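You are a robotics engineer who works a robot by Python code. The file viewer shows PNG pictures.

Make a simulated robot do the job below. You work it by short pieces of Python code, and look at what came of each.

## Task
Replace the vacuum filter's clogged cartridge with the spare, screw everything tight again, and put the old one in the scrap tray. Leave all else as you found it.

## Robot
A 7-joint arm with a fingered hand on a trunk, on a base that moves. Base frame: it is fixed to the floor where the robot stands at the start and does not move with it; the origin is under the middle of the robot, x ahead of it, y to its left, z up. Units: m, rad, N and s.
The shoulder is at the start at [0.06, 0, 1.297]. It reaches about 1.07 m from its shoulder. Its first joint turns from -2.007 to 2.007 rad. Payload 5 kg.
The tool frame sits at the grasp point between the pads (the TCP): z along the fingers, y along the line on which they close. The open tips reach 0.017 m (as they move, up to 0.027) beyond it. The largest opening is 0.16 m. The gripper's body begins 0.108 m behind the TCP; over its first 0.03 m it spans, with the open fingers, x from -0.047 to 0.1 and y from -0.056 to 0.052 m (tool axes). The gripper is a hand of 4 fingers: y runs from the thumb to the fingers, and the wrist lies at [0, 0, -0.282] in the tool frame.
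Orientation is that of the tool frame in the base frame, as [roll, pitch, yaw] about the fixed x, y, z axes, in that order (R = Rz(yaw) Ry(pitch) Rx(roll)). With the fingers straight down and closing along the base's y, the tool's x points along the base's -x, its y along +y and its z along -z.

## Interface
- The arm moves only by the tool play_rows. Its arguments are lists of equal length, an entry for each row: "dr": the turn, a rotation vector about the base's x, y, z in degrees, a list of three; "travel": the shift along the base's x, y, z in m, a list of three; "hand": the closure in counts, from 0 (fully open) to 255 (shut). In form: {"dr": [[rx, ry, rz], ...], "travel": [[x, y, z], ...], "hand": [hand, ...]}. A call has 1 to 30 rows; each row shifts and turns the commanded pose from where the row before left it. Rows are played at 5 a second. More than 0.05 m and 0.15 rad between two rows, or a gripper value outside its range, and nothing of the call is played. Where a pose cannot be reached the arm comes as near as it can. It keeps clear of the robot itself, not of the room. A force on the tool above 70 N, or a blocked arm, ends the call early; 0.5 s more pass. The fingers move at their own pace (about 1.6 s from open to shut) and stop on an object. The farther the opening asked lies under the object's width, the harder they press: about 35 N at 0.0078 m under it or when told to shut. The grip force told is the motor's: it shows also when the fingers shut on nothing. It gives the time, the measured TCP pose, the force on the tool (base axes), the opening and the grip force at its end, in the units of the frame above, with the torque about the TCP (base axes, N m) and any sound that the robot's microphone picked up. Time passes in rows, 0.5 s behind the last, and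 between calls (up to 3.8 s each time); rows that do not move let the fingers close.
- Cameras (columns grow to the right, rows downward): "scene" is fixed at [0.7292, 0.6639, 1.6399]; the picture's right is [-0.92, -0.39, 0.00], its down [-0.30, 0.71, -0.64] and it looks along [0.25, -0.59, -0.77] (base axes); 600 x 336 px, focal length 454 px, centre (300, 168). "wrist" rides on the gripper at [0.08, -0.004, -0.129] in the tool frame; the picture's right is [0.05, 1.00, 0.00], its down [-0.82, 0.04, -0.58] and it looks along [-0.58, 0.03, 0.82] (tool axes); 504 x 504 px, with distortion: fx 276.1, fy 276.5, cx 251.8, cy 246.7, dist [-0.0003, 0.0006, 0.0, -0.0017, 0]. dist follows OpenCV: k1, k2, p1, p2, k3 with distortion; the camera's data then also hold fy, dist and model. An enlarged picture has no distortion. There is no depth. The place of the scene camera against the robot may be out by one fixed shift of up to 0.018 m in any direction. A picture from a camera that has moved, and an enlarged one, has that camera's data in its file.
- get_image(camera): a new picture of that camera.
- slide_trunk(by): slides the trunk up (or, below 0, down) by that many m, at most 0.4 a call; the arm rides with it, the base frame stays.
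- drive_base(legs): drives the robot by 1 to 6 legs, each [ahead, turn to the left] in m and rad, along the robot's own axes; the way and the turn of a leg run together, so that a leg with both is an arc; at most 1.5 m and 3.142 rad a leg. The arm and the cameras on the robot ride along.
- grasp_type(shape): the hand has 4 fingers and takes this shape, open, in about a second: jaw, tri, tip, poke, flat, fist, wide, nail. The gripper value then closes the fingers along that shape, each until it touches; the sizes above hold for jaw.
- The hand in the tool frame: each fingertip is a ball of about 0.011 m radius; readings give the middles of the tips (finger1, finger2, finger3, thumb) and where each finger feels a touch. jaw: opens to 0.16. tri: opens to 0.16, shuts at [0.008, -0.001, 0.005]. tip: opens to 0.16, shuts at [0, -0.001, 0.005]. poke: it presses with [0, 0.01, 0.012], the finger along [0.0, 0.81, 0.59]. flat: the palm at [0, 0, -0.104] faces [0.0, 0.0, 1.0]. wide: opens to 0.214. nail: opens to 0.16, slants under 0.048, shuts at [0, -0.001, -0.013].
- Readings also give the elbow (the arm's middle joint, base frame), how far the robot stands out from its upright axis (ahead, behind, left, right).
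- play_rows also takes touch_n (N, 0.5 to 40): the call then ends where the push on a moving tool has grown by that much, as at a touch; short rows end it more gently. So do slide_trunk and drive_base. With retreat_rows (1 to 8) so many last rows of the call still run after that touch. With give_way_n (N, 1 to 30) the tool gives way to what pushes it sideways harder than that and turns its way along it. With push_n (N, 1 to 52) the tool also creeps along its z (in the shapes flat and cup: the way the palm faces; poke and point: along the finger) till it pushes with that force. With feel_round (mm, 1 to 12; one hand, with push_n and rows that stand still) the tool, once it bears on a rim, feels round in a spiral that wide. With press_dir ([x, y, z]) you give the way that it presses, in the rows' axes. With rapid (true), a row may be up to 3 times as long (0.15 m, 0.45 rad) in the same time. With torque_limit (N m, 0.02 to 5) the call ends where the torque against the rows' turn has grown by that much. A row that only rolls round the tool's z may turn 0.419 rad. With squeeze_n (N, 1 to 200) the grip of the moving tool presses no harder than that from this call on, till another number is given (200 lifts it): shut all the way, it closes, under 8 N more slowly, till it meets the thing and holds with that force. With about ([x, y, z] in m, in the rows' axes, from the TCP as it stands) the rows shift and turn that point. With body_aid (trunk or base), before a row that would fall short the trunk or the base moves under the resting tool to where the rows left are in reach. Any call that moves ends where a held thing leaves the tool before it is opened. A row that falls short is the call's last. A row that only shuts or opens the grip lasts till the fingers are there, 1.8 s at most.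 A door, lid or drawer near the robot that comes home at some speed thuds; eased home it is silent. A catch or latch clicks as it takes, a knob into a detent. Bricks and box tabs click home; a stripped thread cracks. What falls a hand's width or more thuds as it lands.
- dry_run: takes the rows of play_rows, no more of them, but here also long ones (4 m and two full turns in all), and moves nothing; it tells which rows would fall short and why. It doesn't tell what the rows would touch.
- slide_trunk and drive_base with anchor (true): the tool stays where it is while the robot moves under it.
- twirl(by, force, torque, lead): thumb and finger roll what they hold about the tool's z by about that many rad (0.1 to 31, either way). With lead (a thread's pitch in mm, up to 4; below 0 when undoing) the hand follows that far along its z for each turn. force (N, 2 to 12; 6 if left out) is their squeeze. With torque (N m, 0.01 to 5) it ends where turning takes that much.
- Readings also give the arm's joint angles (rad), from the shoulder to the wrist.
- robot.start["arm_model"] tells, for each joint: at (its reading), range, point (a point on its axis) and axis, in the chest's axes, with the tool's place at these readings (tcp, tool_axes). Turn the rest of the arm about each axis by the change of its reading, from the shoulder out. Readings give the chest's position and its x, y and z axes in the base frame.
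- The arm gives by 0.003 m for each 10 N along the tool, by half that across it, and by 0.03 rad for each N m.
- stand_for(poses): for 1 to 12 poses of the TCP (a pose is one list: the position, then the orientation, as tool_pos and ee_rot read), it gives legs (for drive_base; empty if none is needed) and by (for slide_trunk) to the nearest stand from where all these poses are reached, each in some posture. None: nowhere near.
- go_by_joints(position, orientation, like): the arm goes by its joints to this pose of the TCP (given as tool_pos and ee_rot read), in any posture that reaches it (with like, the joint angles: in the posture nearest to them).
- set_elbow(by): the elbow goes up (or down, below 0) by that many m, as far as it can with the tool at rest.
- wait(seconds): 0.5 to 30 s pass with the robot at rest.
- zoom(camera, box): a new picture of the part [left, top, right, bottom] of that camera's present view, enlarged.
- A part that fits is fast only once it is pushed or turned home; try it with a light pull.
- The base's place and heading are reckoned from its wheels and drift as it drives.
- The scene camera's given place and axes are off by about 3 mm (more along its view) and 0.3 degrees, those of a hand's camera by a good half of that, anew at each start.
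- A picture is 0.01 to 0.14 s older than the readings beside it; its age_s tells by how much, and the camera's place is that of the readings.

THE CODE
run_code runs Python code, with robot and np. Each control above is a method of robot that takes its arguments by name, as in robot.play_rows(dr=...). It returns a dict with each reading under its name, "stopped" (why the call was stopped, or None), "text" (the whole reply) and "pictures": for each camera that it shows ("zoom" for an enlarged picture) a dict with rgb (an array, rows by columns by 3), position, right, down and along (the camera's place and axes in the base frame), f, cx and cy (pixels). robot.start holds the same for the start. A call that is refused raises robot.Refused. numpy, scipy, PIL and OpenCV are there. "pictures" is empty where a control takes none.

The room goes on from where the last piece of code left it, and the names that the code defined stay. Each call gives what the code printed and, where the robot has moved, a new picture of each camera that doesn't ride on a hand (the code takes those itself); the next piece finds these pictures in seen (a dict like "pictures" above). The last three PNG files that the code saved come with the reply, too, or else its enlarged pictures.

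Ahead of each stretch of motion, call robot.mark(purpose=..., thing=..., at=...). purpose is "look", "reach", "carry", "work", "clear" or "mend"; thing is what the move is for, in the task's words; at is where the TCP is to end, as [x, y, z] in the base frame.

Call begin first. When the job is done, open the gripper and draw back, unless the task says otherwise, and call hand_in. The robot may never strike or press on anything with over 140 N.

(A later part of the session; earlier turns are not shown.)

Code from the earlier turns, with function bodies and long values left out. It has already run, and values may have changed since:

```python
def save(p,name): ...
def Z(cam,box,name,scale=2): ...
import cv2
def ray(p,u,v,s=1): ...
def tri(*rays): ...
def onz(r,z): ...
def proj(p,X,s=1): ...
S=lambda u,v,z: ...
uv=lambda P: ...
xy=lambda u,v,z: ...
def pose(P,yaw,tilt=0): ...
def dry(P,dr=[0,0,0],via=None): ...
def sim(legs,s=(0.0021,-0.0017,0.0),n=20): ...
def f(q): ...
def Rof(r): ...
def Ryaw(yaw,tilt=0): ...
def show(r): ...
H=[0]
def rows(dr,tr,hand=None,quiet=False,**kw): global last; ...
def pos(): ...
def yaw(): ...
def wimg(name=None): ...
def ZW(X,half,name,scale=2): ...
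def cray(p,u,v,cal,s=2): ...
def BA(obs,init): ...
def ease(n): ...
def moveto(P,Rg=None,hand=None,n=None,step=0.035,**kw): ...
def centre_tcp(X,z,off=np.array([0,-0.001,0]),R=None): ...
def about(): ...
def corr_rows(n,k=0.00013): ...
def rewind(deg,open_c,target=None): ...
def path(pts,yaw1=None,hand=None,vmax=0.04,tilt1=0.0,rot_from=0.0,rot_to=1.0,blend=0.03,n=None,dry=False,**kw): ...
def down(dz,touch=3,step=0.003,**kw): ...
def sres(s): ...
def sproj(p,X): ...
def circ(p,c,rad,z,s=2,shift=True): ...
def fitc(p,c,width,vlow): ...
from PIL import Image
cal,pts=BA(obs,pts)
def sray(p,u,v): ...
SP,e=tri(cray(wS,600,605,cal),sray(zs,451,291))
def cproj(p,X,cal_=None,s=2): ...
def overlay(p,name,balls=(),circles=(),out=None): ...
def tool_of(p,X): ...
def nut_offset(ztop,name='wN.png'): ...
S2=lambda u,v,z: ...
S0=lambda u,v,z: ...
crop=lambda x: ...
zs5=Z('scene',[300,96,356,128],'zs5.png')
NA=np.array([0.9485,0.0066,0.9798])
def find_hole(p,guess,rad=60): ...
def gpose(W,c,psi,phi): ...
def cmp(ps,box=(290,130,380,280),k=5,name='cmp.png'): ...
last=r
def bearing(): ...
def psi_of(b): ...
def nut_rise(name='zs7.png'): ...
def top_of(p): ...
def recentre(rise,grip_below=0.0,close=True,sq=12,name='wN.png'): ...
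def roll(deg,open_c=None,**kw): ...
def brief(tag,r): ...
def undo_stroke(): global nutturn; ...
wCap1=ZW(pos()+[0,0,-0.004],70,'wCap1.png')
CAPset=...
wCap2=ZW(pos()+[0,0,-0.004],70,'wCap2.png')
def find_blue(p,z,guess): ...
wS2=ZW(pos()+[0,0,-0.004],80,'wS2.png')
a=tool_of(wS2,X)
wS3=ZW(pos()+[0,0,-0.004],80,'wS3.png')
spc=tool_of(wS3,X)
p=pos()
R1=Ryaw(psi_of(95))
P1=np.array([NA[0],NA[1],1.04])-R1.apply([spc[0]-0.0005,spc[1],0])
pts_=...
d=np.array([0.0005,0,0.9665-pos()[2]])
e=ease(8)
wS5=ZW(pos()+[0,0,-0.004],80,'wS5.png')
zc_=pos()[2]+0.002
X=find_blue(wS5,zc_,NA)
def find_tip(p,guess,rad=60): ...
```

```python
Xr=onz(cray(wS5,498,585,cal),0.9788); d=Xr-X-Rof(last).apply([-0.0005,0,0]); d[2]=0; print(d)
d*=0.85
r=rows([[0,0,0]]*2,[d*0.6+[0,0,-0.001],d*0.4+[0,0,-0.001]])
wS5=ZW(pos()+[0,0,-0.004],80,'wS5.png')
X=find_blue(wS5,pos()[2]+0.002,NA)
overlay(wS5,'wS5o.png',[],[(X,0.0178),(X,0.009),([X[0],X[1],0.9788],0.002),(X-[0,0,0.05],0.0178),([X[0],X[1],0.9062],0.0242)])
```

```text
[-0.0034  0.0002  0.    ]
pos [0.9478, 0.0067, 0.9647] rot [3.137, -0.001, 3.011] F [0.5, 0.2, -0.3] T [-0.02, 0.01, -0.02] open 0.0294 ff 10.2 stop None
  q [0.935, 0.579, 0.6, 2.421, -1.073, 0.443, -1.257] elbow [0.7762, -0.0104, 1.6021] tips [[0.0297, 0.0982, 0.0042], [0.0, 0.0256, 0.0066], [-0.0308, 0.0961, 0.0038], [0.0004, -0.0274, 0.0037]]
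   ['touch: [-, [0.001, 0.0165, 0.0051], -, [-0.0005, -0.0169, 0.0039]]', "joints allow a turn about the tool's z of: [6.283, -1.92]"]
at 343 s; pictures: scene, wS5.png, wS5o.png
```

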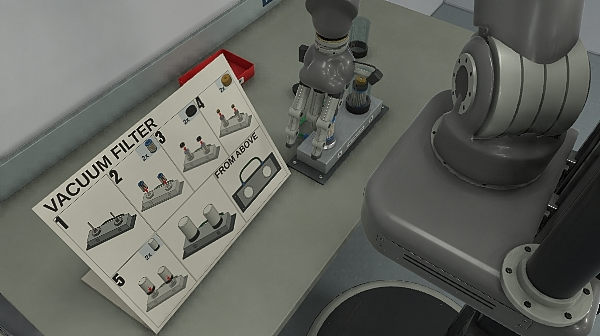

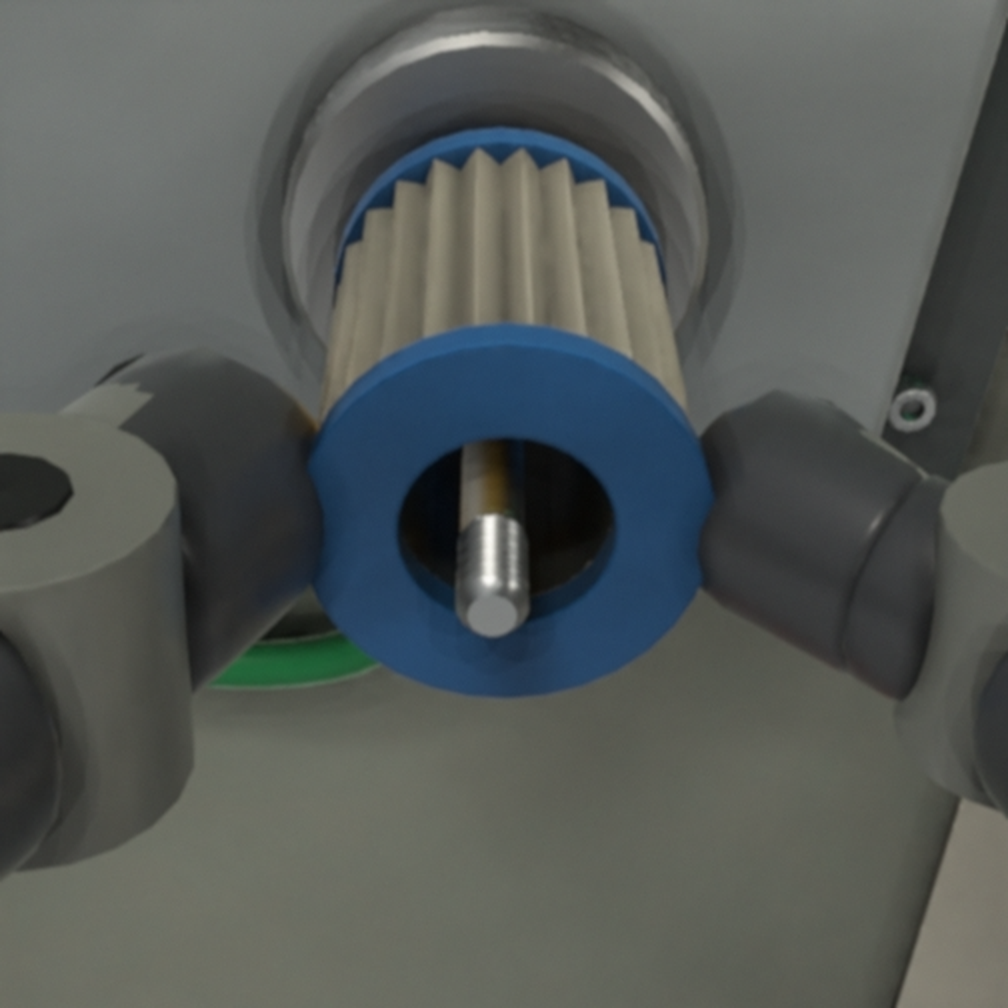

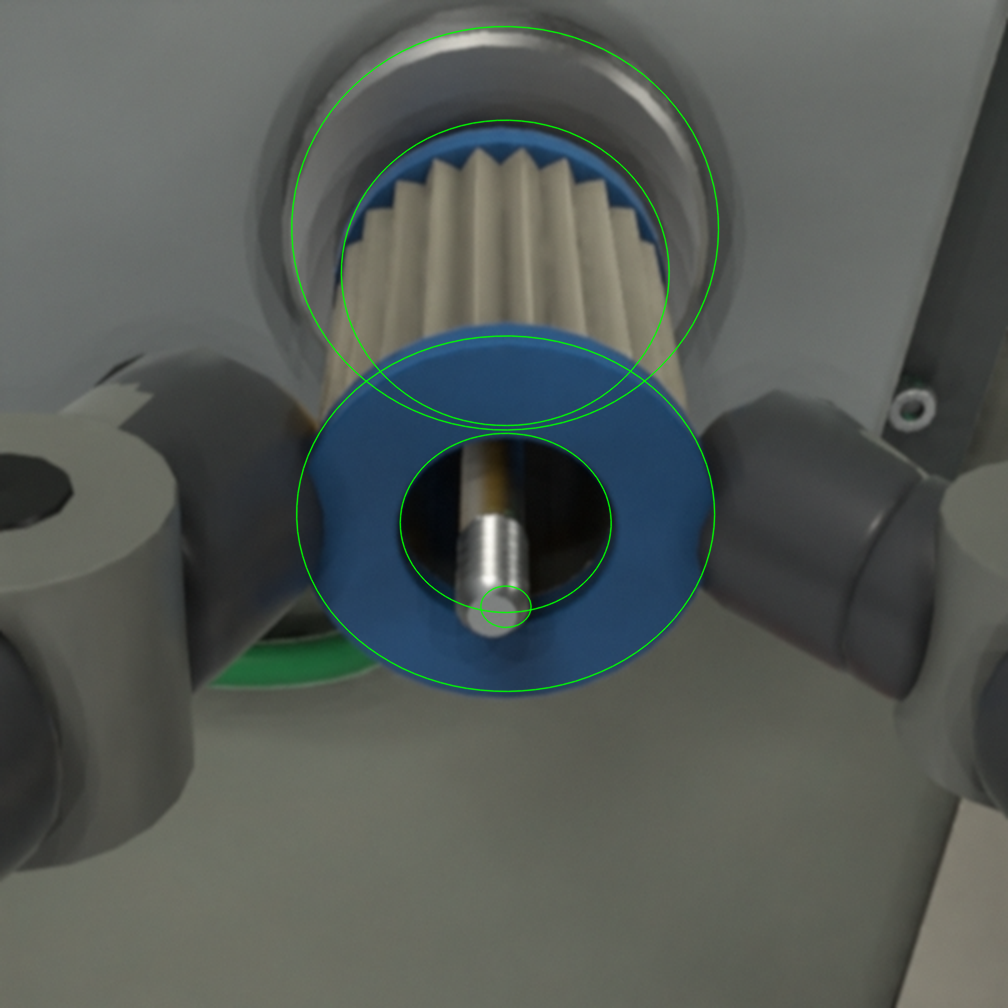

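```python
d=Rof(last).apply([0,-0.0008,0]); n=8
r=rows([[0,0,0]]*n,[d+[0,0,-0.002]]+[[0,0,-0.002]]*(n-1),touch_n=3.5)
wS6=ZW(pos()+[0,0,-0.004],80,'wS6.png'); zs9=Z('scene',[290,100,370,160],'zs9.png')
```

```text
pos [0.9465, 0.0074, 0.9534] rot [3.139, -0.001, 3.011] F [-0.4, 0.4, 2.3] T [-0.03, 0.0, 0.0] open 0.031 ff 10.0 stop stopped in row 8: the force on the tool changed by as much as was asked; the commanded pose now lies on the row's line, as far along as the tool got
  q [0.895, 0.604, 0.552, 2.416, -1.112, 0.414, -1.206] elbow [0.7884, -0.0172, 1.5967] tips [[0.0305, 0.0955, 0.0052], [0.0, 0.0256, 0.0066], [-0.0297, 0.0945, 0.005], [0.0004, -0.0274, 0.0037]]
   ['touch: [-, [0.0013, 0.0178, 0.007], -, [-0.0012, -0.0172, 0.0039]]', "joints allow a turn about the tool's z of: [6.283, -1.92]", "stopped in row 8: the force on the tool changed by as much as was asked; the commanded pose now lies on the row's line, as far along as the tool got"]
at 345 s; pictures: scene, wS6.png, zs9.png
```

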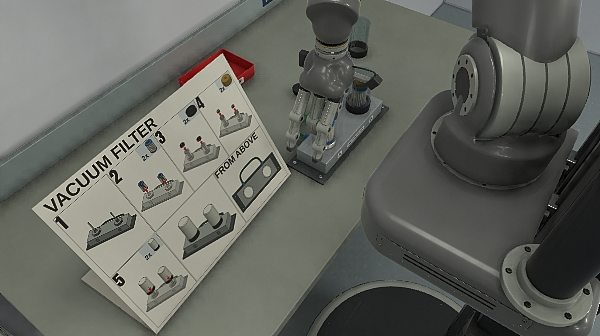

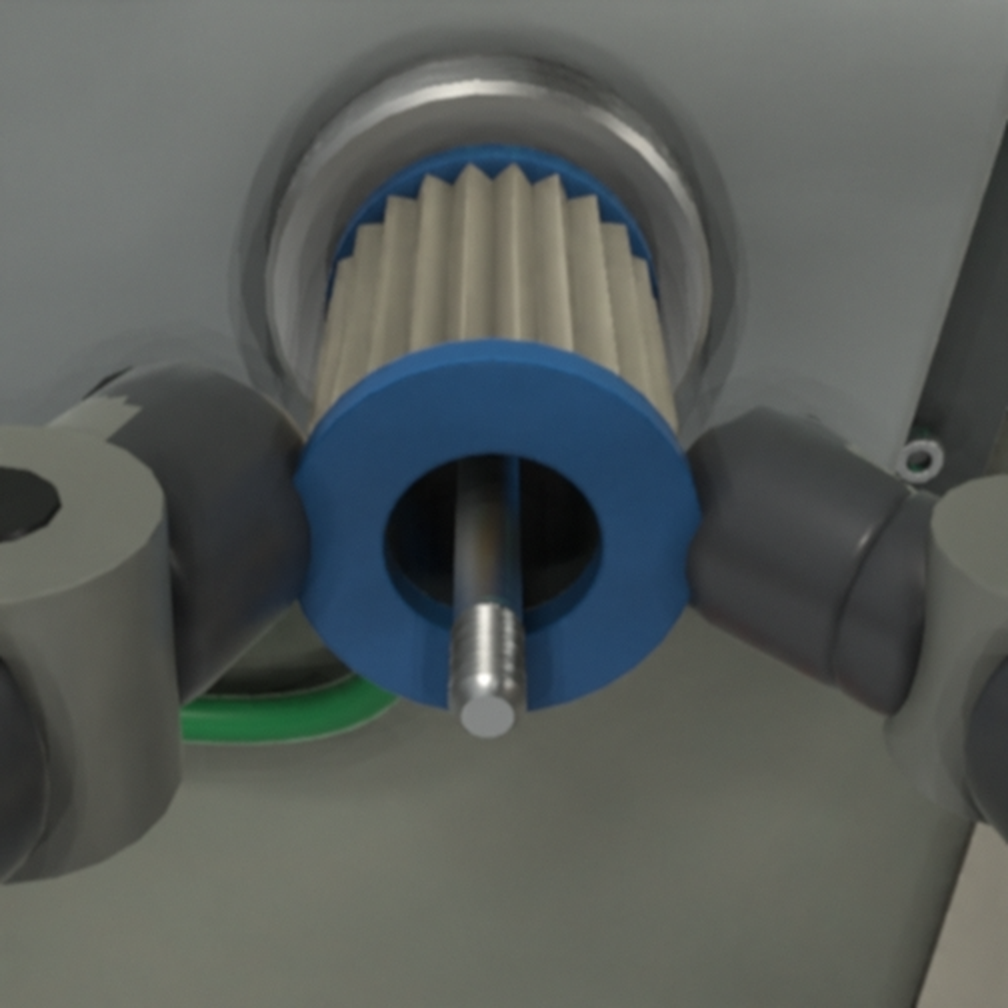

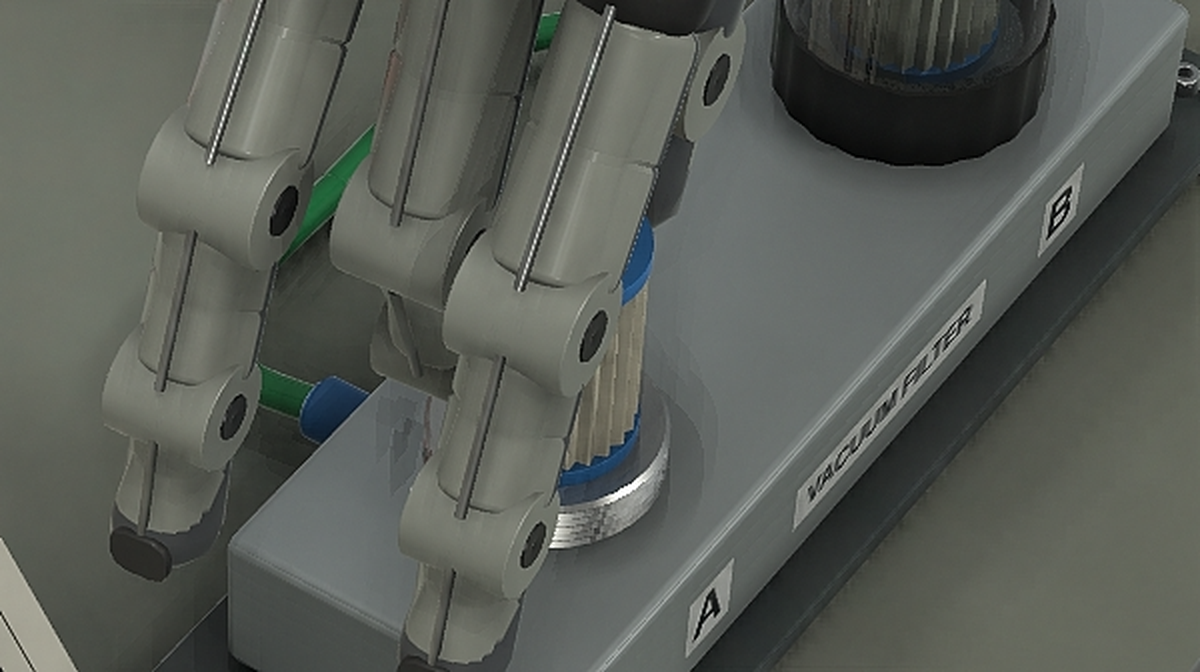

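```python
robot.mark(purpose='clear',thing='spare cartridge',at=[0.947,0.007,1.02])
r=rows([[0,0,0]],[[0,0,0]],hand=172)
robot.mark(purpose='reach',thing='cap',at=[1.0801,-0.16,0.875])
p=pos(); P1=CAPset[0]+[0.0005,0,0.001]
r=path([[p[0],p[1],1.03],[P1[0],P1[1],1.02],P1],np.radians(97-bearing()),rot_from=0.2,rot_to=0.7,blend=0.035,vmax=0.035)
wCap3=ZW(pos()+[0,0,-0.004],70,'wCap3.png')
zs9=Z('scene',[280,104,380,160],'zs9.png')
def px_full(p,u,v):  # 2x zoom pixel -> normalised camera coordinates (hand-fixed)
    return np.array([((u+.5)/2-.5-p['cx'])/p['f'],((v+.5)/2-.5-p['cy'])/p['f']])
print(px_full(wCap1,471,537),px_full(wCap2,486,557))
```

```text
pos [0.9461, 0.0066, 0.9529] rot [3.137, -0.001, 3.011] F [-0.3, 0.3, 0.8] T [0.01, 0.03, 0.0] open 0.052 ff 0.0 stop None
  q [0.899, 0.604, 0.552, 2.417, -1.112, 0.412, -1.208] elbow [0.7884, -0.0172, 1.5967] tips [[0.0303, 0.1241, -0.0137], [-0.0003, 0.036, 0.006], [-0.03, 0.1233, -0.0132], [0.0001, -0.0377, 0.0038]]
   ['mean force: [0.19, 0.17, 0.43]', "joints allow a turn about the tool's z of: [6.283, -1.92]"]
pos [1.0818, -0.1597, 0.8759] rot [3.141, 0.0, 3.04] F [0.3, -0.9, -0.2] T [0.0, 0.01, 0.01] open 0.0521 ff 0.1 stop None
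  q [0.916, 1.059, 0.559, 1.712, -1.075, 0.745, -1.723] elbow [0.8295, -0.114, 1.457] tips [[0.0293, 0.1232, -0.012], [-0.0003, 0.036, 0.006], [-0.0302, 0.1219, -0.0134], [0.0001, -0.0377, 0.0038]]
   ["joints allow a turn about the tool's z of: [6.283, -1.396]"]
[-0.012  -0.0547] [-0.0116 -0.052 ]
at 350 s; pictures: scene, wCap3.png, zs9.png
```

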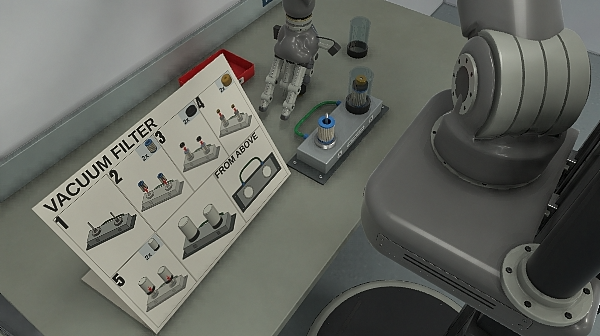

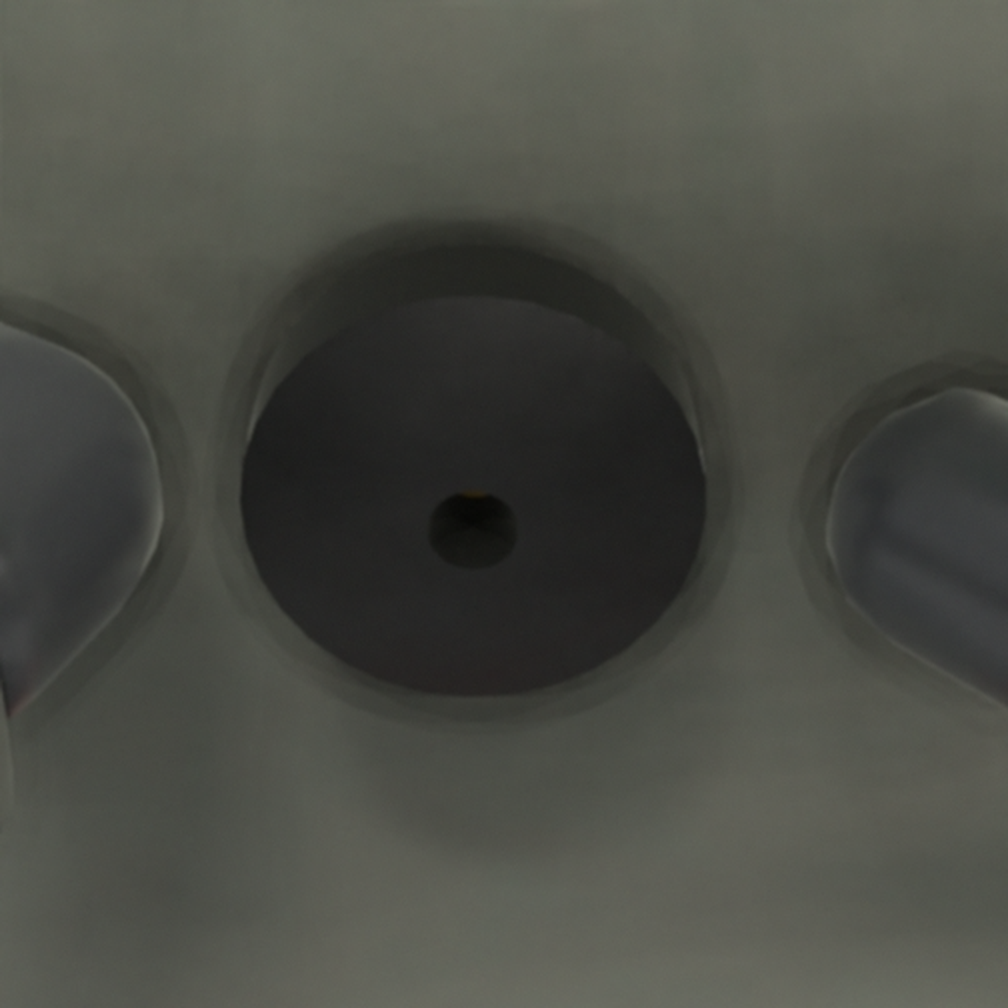

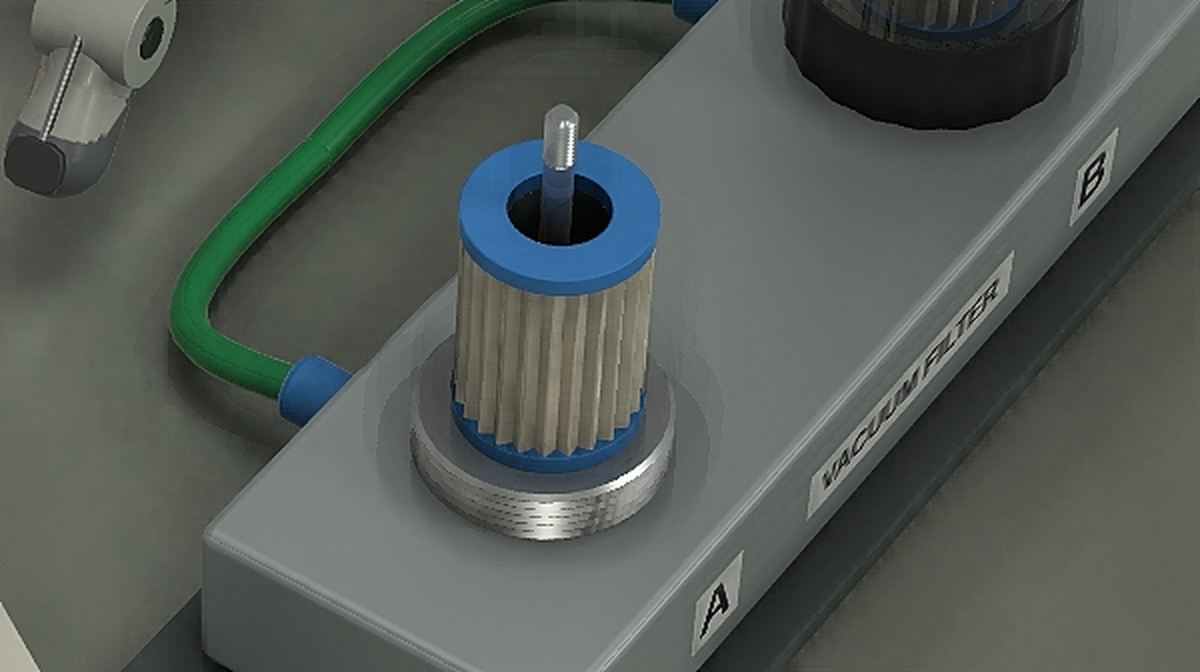

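```python
print(px_full(wCap3,473,530))
d=Rof(last).apply([0.0007,-0.0008,0.0012])
r=rows([[0,0,0]]*3,[d,[0,0,0],[0,0,0]],hand=[H[0],255,255],squeeze_n=8)
wCap4=ZW(pos()+[0,0,-0.004],70,'wCap4.png')
robot.mark(purpose='carry',thing='cap',at=[0.9475,0.007,0.967])
p=pos(); P1=np.array([0.947,0.0077,1.003])
r=path([[p[0],p[1],1.03],[P1[0],P1[1],1.035],P1],np.radians(97-bearing()),blend=0.03,vmax=0.033)
wCap5=ZW(pos()+[0,0,-0.012],70,'wCap5.png')
zs9=Z('scene',[300,90,356,122],'zs9.png')
```

```text
[-0.0182 -0.062 ]
pos [1.0796, -0.16, 0.8743] rot [3.141, 0.0, 3.04] F [0.4, -0.6, -0.9] T [0.03, -0.06, 0.01] open 0.0299 ff 8.3 stop None
  q [0.916, 1.061, 0.555, 1.714, -1.077, 0.74, -1.719] elbow [0.8279, -0.1145, 1.4599] tips [[0.0296, 0.1061, -0.0016], [-0.0006, 0.026, 0.006], [-0.0295, 0.1084, -0.0014], [0.0006, -0.0261, 0.0042]]
   ['mean force: [-0.12, 0.02, 0.05]', 'touch: [-, [0.001, 0.0186, 0.0057], -, [-0.001, -0.0156, 0.004]]', "joints allow a turn about the tool's z of: [6.283, -1.396]"]
pos [0.9477, 0.006, 1.0033] rot [3.141, 0.0, 3.04] F [0.6, 0.2, -0.1] T [0.02, -0.03, -0.01] open 0.0297 ff 8.0 stop None
  q [1.066, 0.494, 0.744, 2.429, -0.939, 0.538, -1.457] elbow [0.7445, 0.0047, 1.624] tips [[0.0299, 0.0948, 0.005], [-0.0006, 0.026, 0.006], [-0.0306, 0.0951, 0.0034], [0.0006, -0.0261, 0.0042]]
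   ['touch: [-, [0.0007, 0.0173, 0.0064], -, [-0.001, -0.0162, 0.0031]]', "joints allow a turn about the tool's z of: [6.283, -1.745]"]
at 355 s; pictures: scene, wCap4.png, wCap5.png, zs9.png
```

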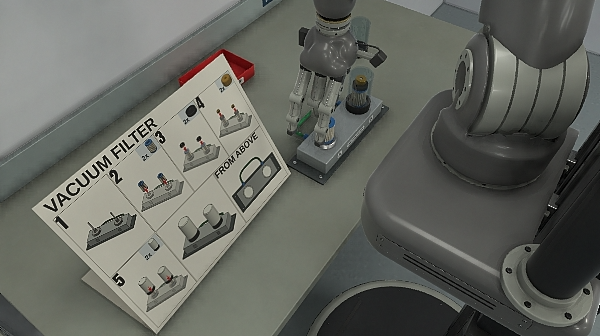

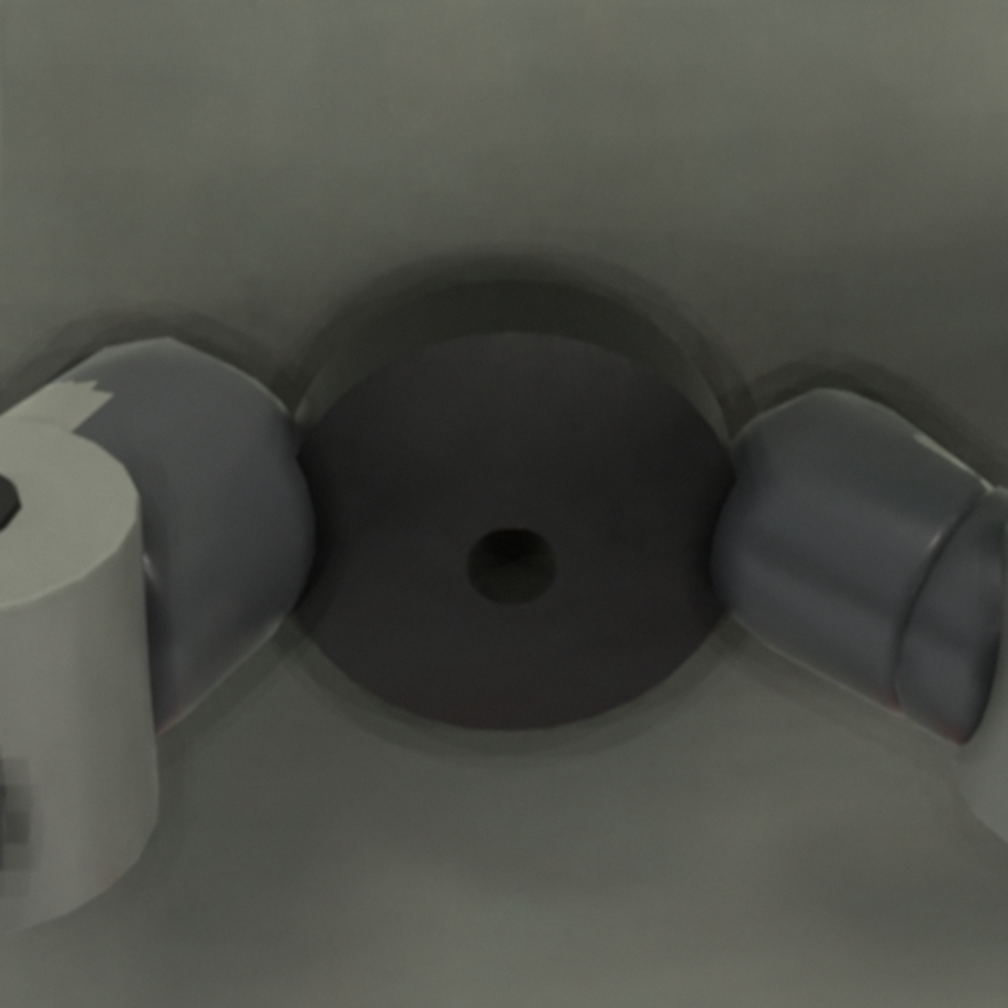

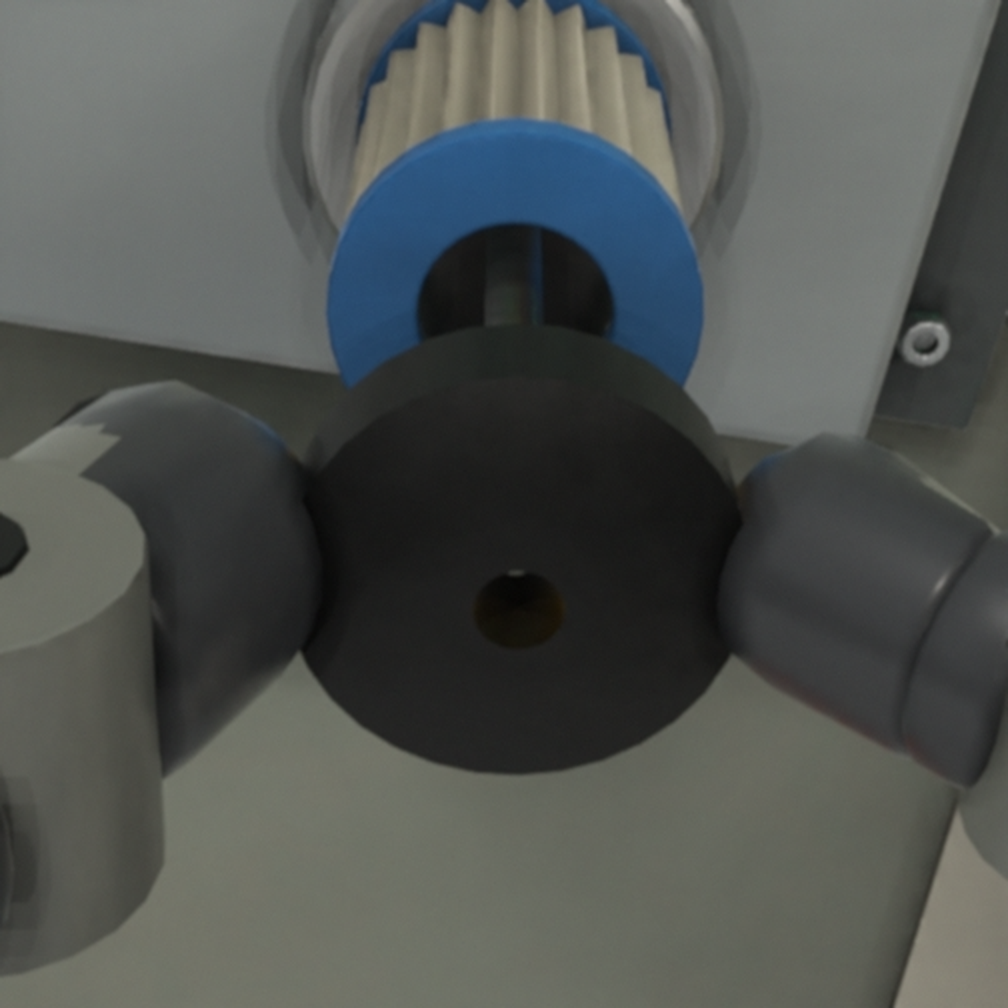

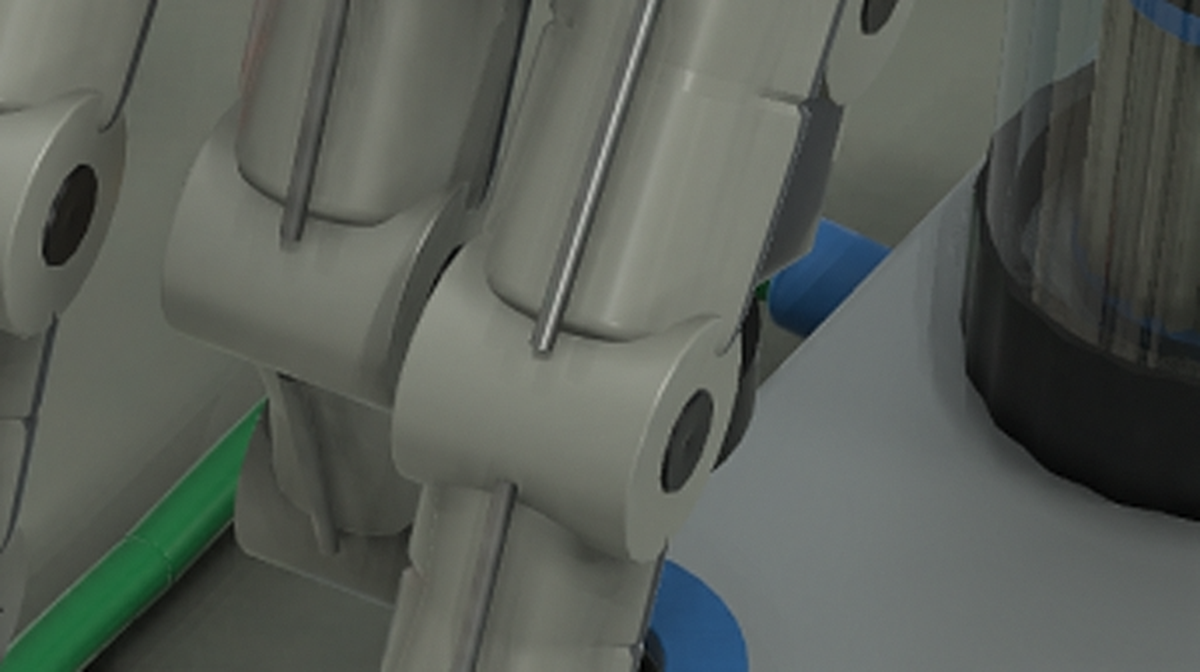

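```python
def sil(p,c,rad,z):
    C=circ(p,c,rad,z); return C[:,0].min(),C[:,0].max()
print('start cap predicted',sil(zs5,NA,0.0178,0.9645),'seen 391..748')
zc=pos()[2]-0.002
print('now predicted',sil(zs9,NA,0.0178,zc),sil(zs9,NA,0.0178,zc-0.009))
Image.fromarray(np.clip(np.asarray(zs9['rgb'])[120:260,330:420].astype(float)*1.6,0,255).astype(np.uint8)).resize((720,1120),Image.LANCZOS).save('a1.png')
a=np.asarray(zs9['rgb']).astype(float).mean(2)
for row in [165,170,175,180,185,190]: print(row*2,np.round(a[row,370:386]).astype(int))
a=np.asarray(zs5['rgb']).astype(float).mean(2)
for row in [230,235]: print(row*2,np.round(a[row,366:380]).astype(int))
# wrist: cap hole vs. cartridge/boss
Xc=onz(cray(wCap5,519,609,cal),pos()[2]+0.001); print('cap hole',tool_of(wCap5,Xc))
Xb=find_blue(wCap5,0.9555,NA); print('cartridge',tool_of(wCap5,Xb))
overlay(wCap5,'wCap5o.png',[],[(Xc,0.0035),(Xc-[0,0,0.003],0.0178),(Xc-[0,0,0.012],0.0178),([Xc[0],Xc[1],0.9555],0.0178),([Xc[0],Xc[1],0.9555],0.00925),([Xc[0],Xc[1],0.9062],0.0242)])
```

```text
start cap predicted (np.float64(390.92055330195603), np.float64(745.6286978198983)) seen 391..748
now predicted (np.float64(402.45123470345885), np.float64(767.9903762883799)) (np.float64(399.56679896548616), np.float64(762.3964061764372))
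330 [40 24 19 26 25 23 25 23 18 38 63 71 73 70 69 69]
340 [77 25 12 26 26 26 24 24 27 48 72 71 65 68 70 71]
350 [81 24  9 26 29 25 15 35 70 78 66 64 63 64 65 66]
360 [91 24  9 26 22 29 46 67 78 76 67 65 66 66 66 63]
370 [42 28 21 32 43 54 55 61 69 69 66 64 62 62 59 57]
380 [ 27  47  51  50  52  56  60  66  73  67  59  61  75  95 107 105]
460 [ 17  14  12  15   8   0  43 100 118 127 136 107  60  31]
470 [ 17  17  15  13  10   8  15  37  93 133 123 118 117 119]
cap hole [-0.0029  0.0019 -0.001 ]
cartridge [-0.0003  0.0015  0.0478]
at 355 s; pictures: a1.png, wCap5o.png
```

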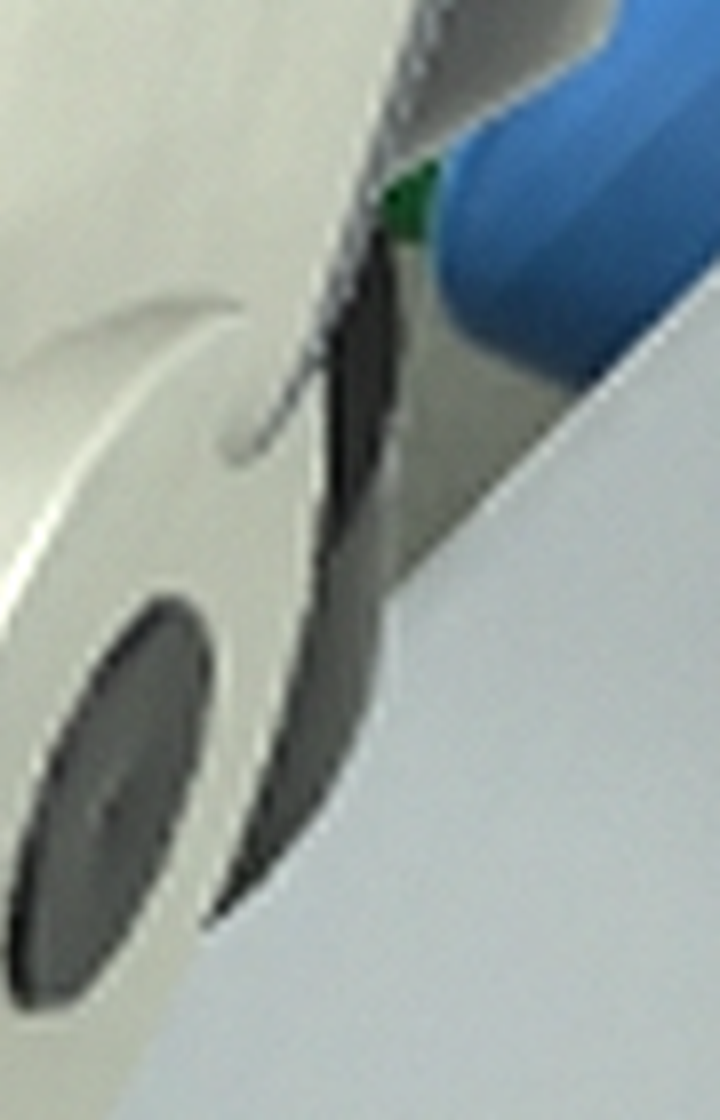

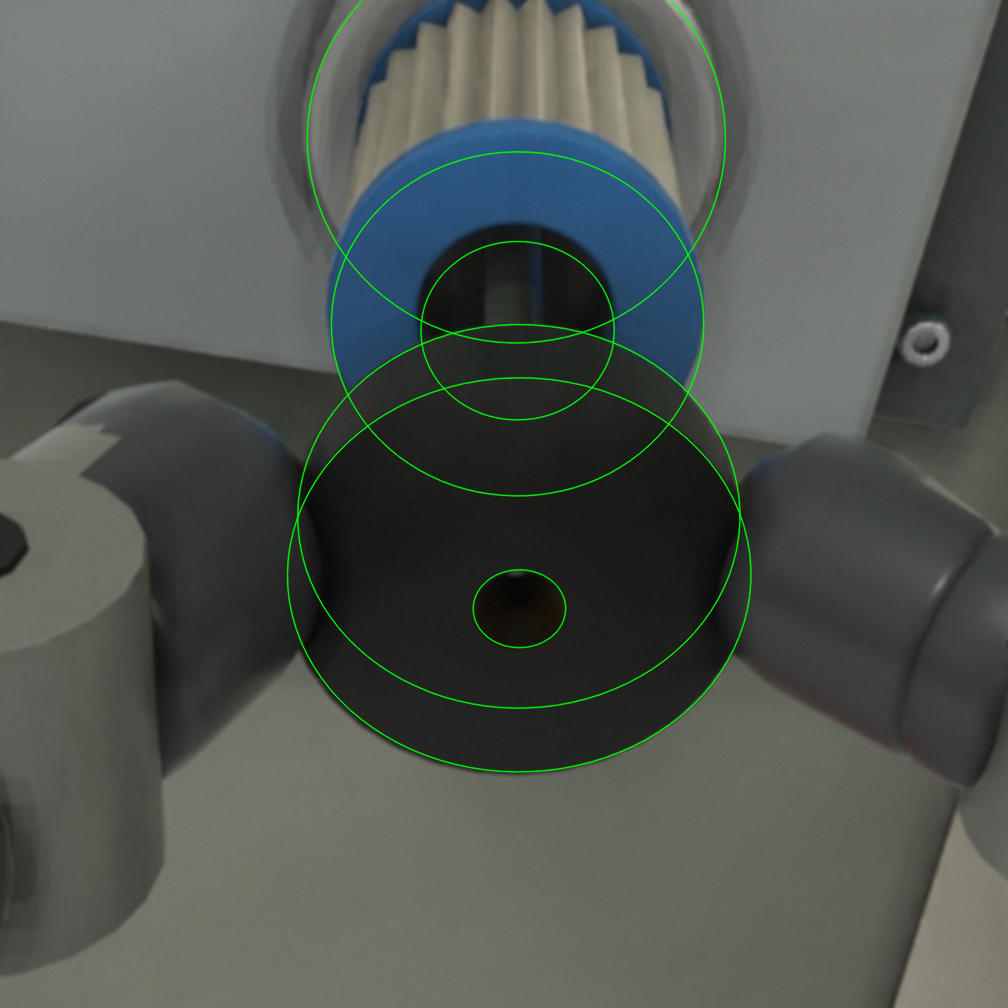

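```python
d=Rof(last).apply([0.0011,-0.0003,0]); d[2]=0.9928-pos()[2]
r=rows([[0,0,0]]*3,[d*k for k in ease(3)])
def cap_check():
    p=ZW(pos()+[0,0,-0.012],70,'wCap6.png')
    n=px_full(wCap5,519,609); u=((n[0]*p['f']+p['cx'])+.5)*2-.5; v=((n[1]*p['f']+p['cy'])+.5)*2-.5
    Xc=onz(cray(p,u,v,cal),pos()[2]+0.001)
    overlay(p,'wCap6o.png',[],[(Xc,0.0035),(Xc-[0,0,0.003],0.0178),([Xc[0],Xc[1],0.9555],0.0178),([Xc[0],Xc[1],0.9555],0.00925),([Xc[0],Xc[1],0.9062],0.0242)])
    s=Z('scene',[300,90,356,122],'zs9.png'); print('predicted',sil(s,NA,0.0178,pos()[2]-0.002)[1]+2)
    return p,s
wCap6,zs9=cap_check()
```

```text
pos [0.9475, 0.0065, 0.9915] rot [3.141, 0.0, 3.04] F [-0.7, 0.0, -0.2] T [0.02, -0.03, 0.0] open 0.0297 ff 8.2 stop None
  q [1.026, 0.52, 0.698, 2.426, -0.977, 0.51, -1.408] elbow [0.7518, -0.0012, 1.6154] tips [[0.0299, 0.0948, 0.005], [-0.0006, 0.026, 0.006], [-0.0306, 0.0951, 0.0034], [0.0006, -0.0261, 0.0042]]
   ['touch: [-, [0.0012, 0.0186, 0.0053], -, [-0.0012, -0.0165, 0.0038]]', "joints allow a turn about the tool's z of: [6.283, -1.745]"]
predicted 762.6729164066658
at 357 s; pictures: scene, wCap6.png, wCap6o.png, zs9.png
```

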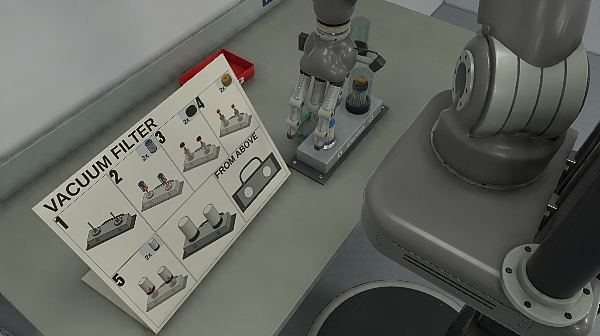

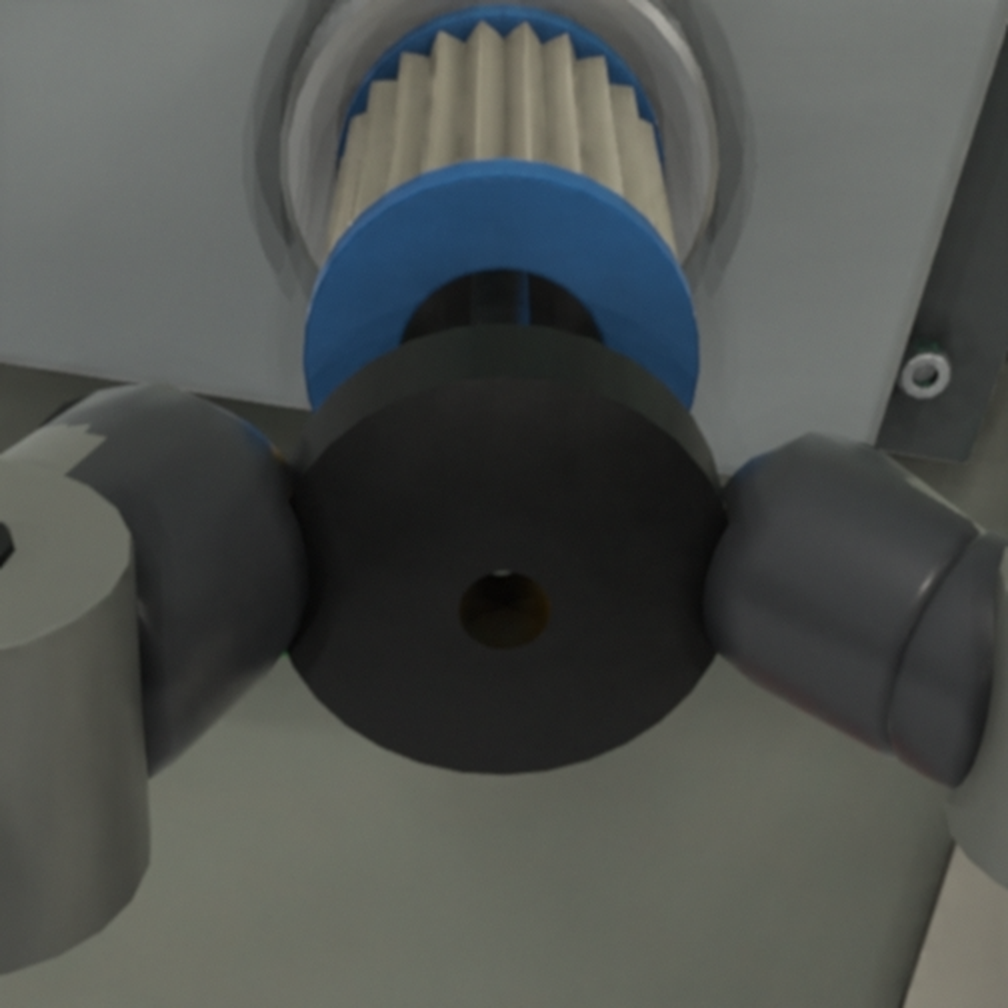

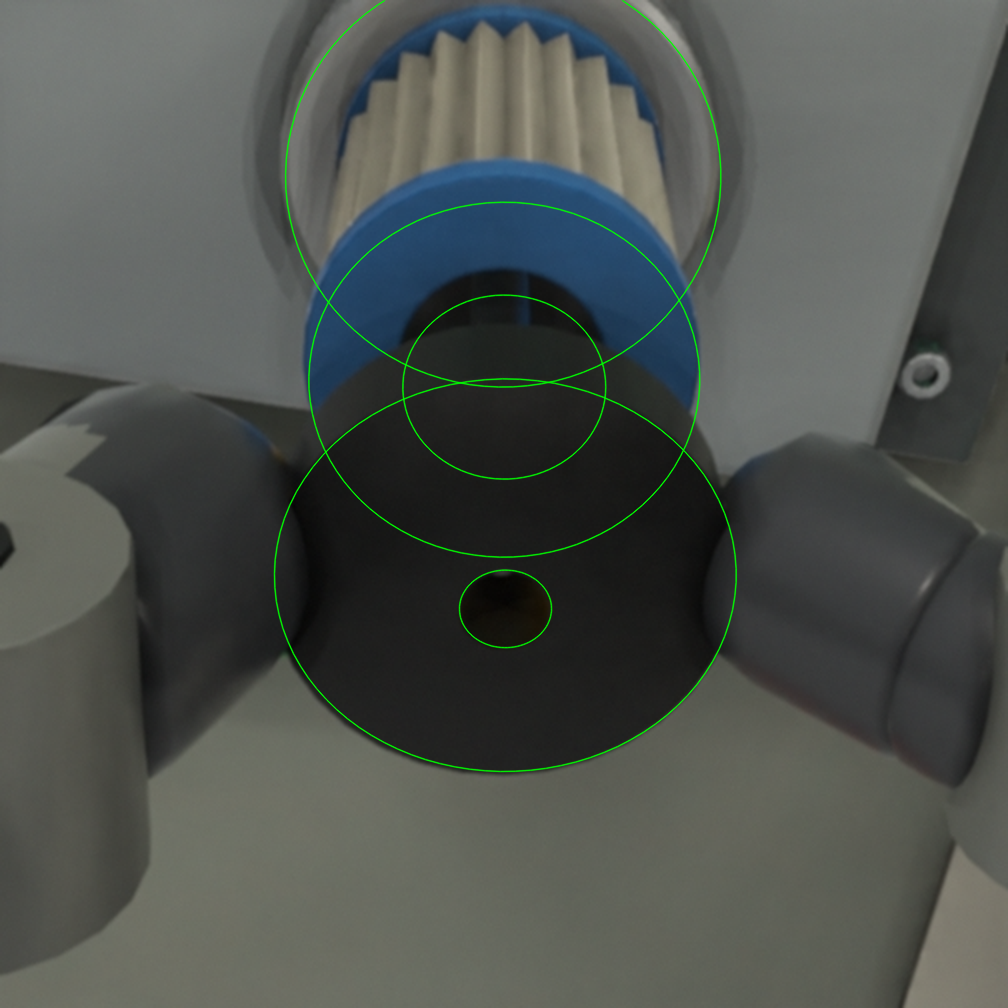

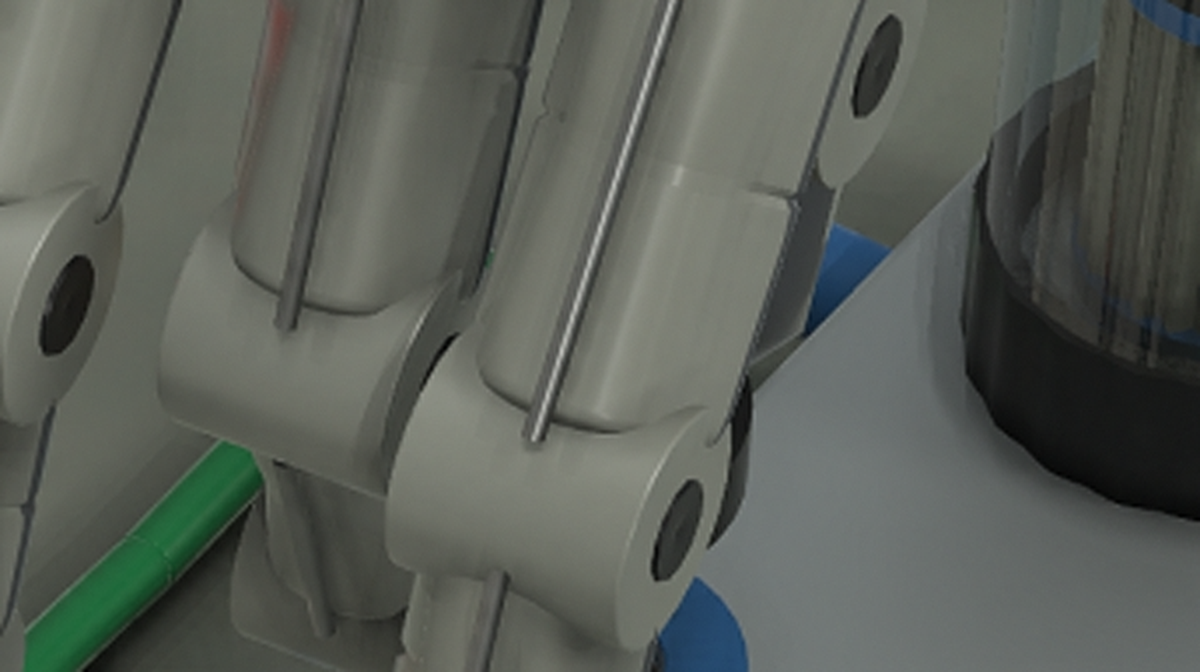

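```python
d=Rof(last).apply([0.0014,-0.0003,0]); d[2]=0
n=14
r=rows([[0,0,0]]*(n+1),[d]+[[0,0,-0.002]]*n,touch_n=3.0)
wCap7=ZW(pos()+[0,0,-0.004],70,'wCap7.png'); zs9=Z('scene',[300,96,356,128],'zs9.png')
```

```text
pos [0.9465, 0.007, 0.9652] rot [3.141, -0.001, 3.042] F [-0.7, -0.9, 2.3] T [0.01, -0.03, 0.0] open 0.0295 ff 8.0 stop None
  q [0.93, 0.574, 0.59, 2.424, -1.068, 0.438, -1.288] elbow [0.7803, -0.0113, 1.6053] tips [[0.0299, 0.0948, 0.005], [-0.0006, 0.026, 0.006], [-0.0306, 0.0951, 0.0034], [0.0006, -0.0261, 0.0042]]
   ['touch: [-, [0.0013, 0.0177, 0.006], -, [-0.0007, -0.0156, 0.0042]]', "joints allow a turn about the tool's z of: [6.283, -1.745]"]
at 360 s; pictures: scene, wCap7.png, zs9.png
```

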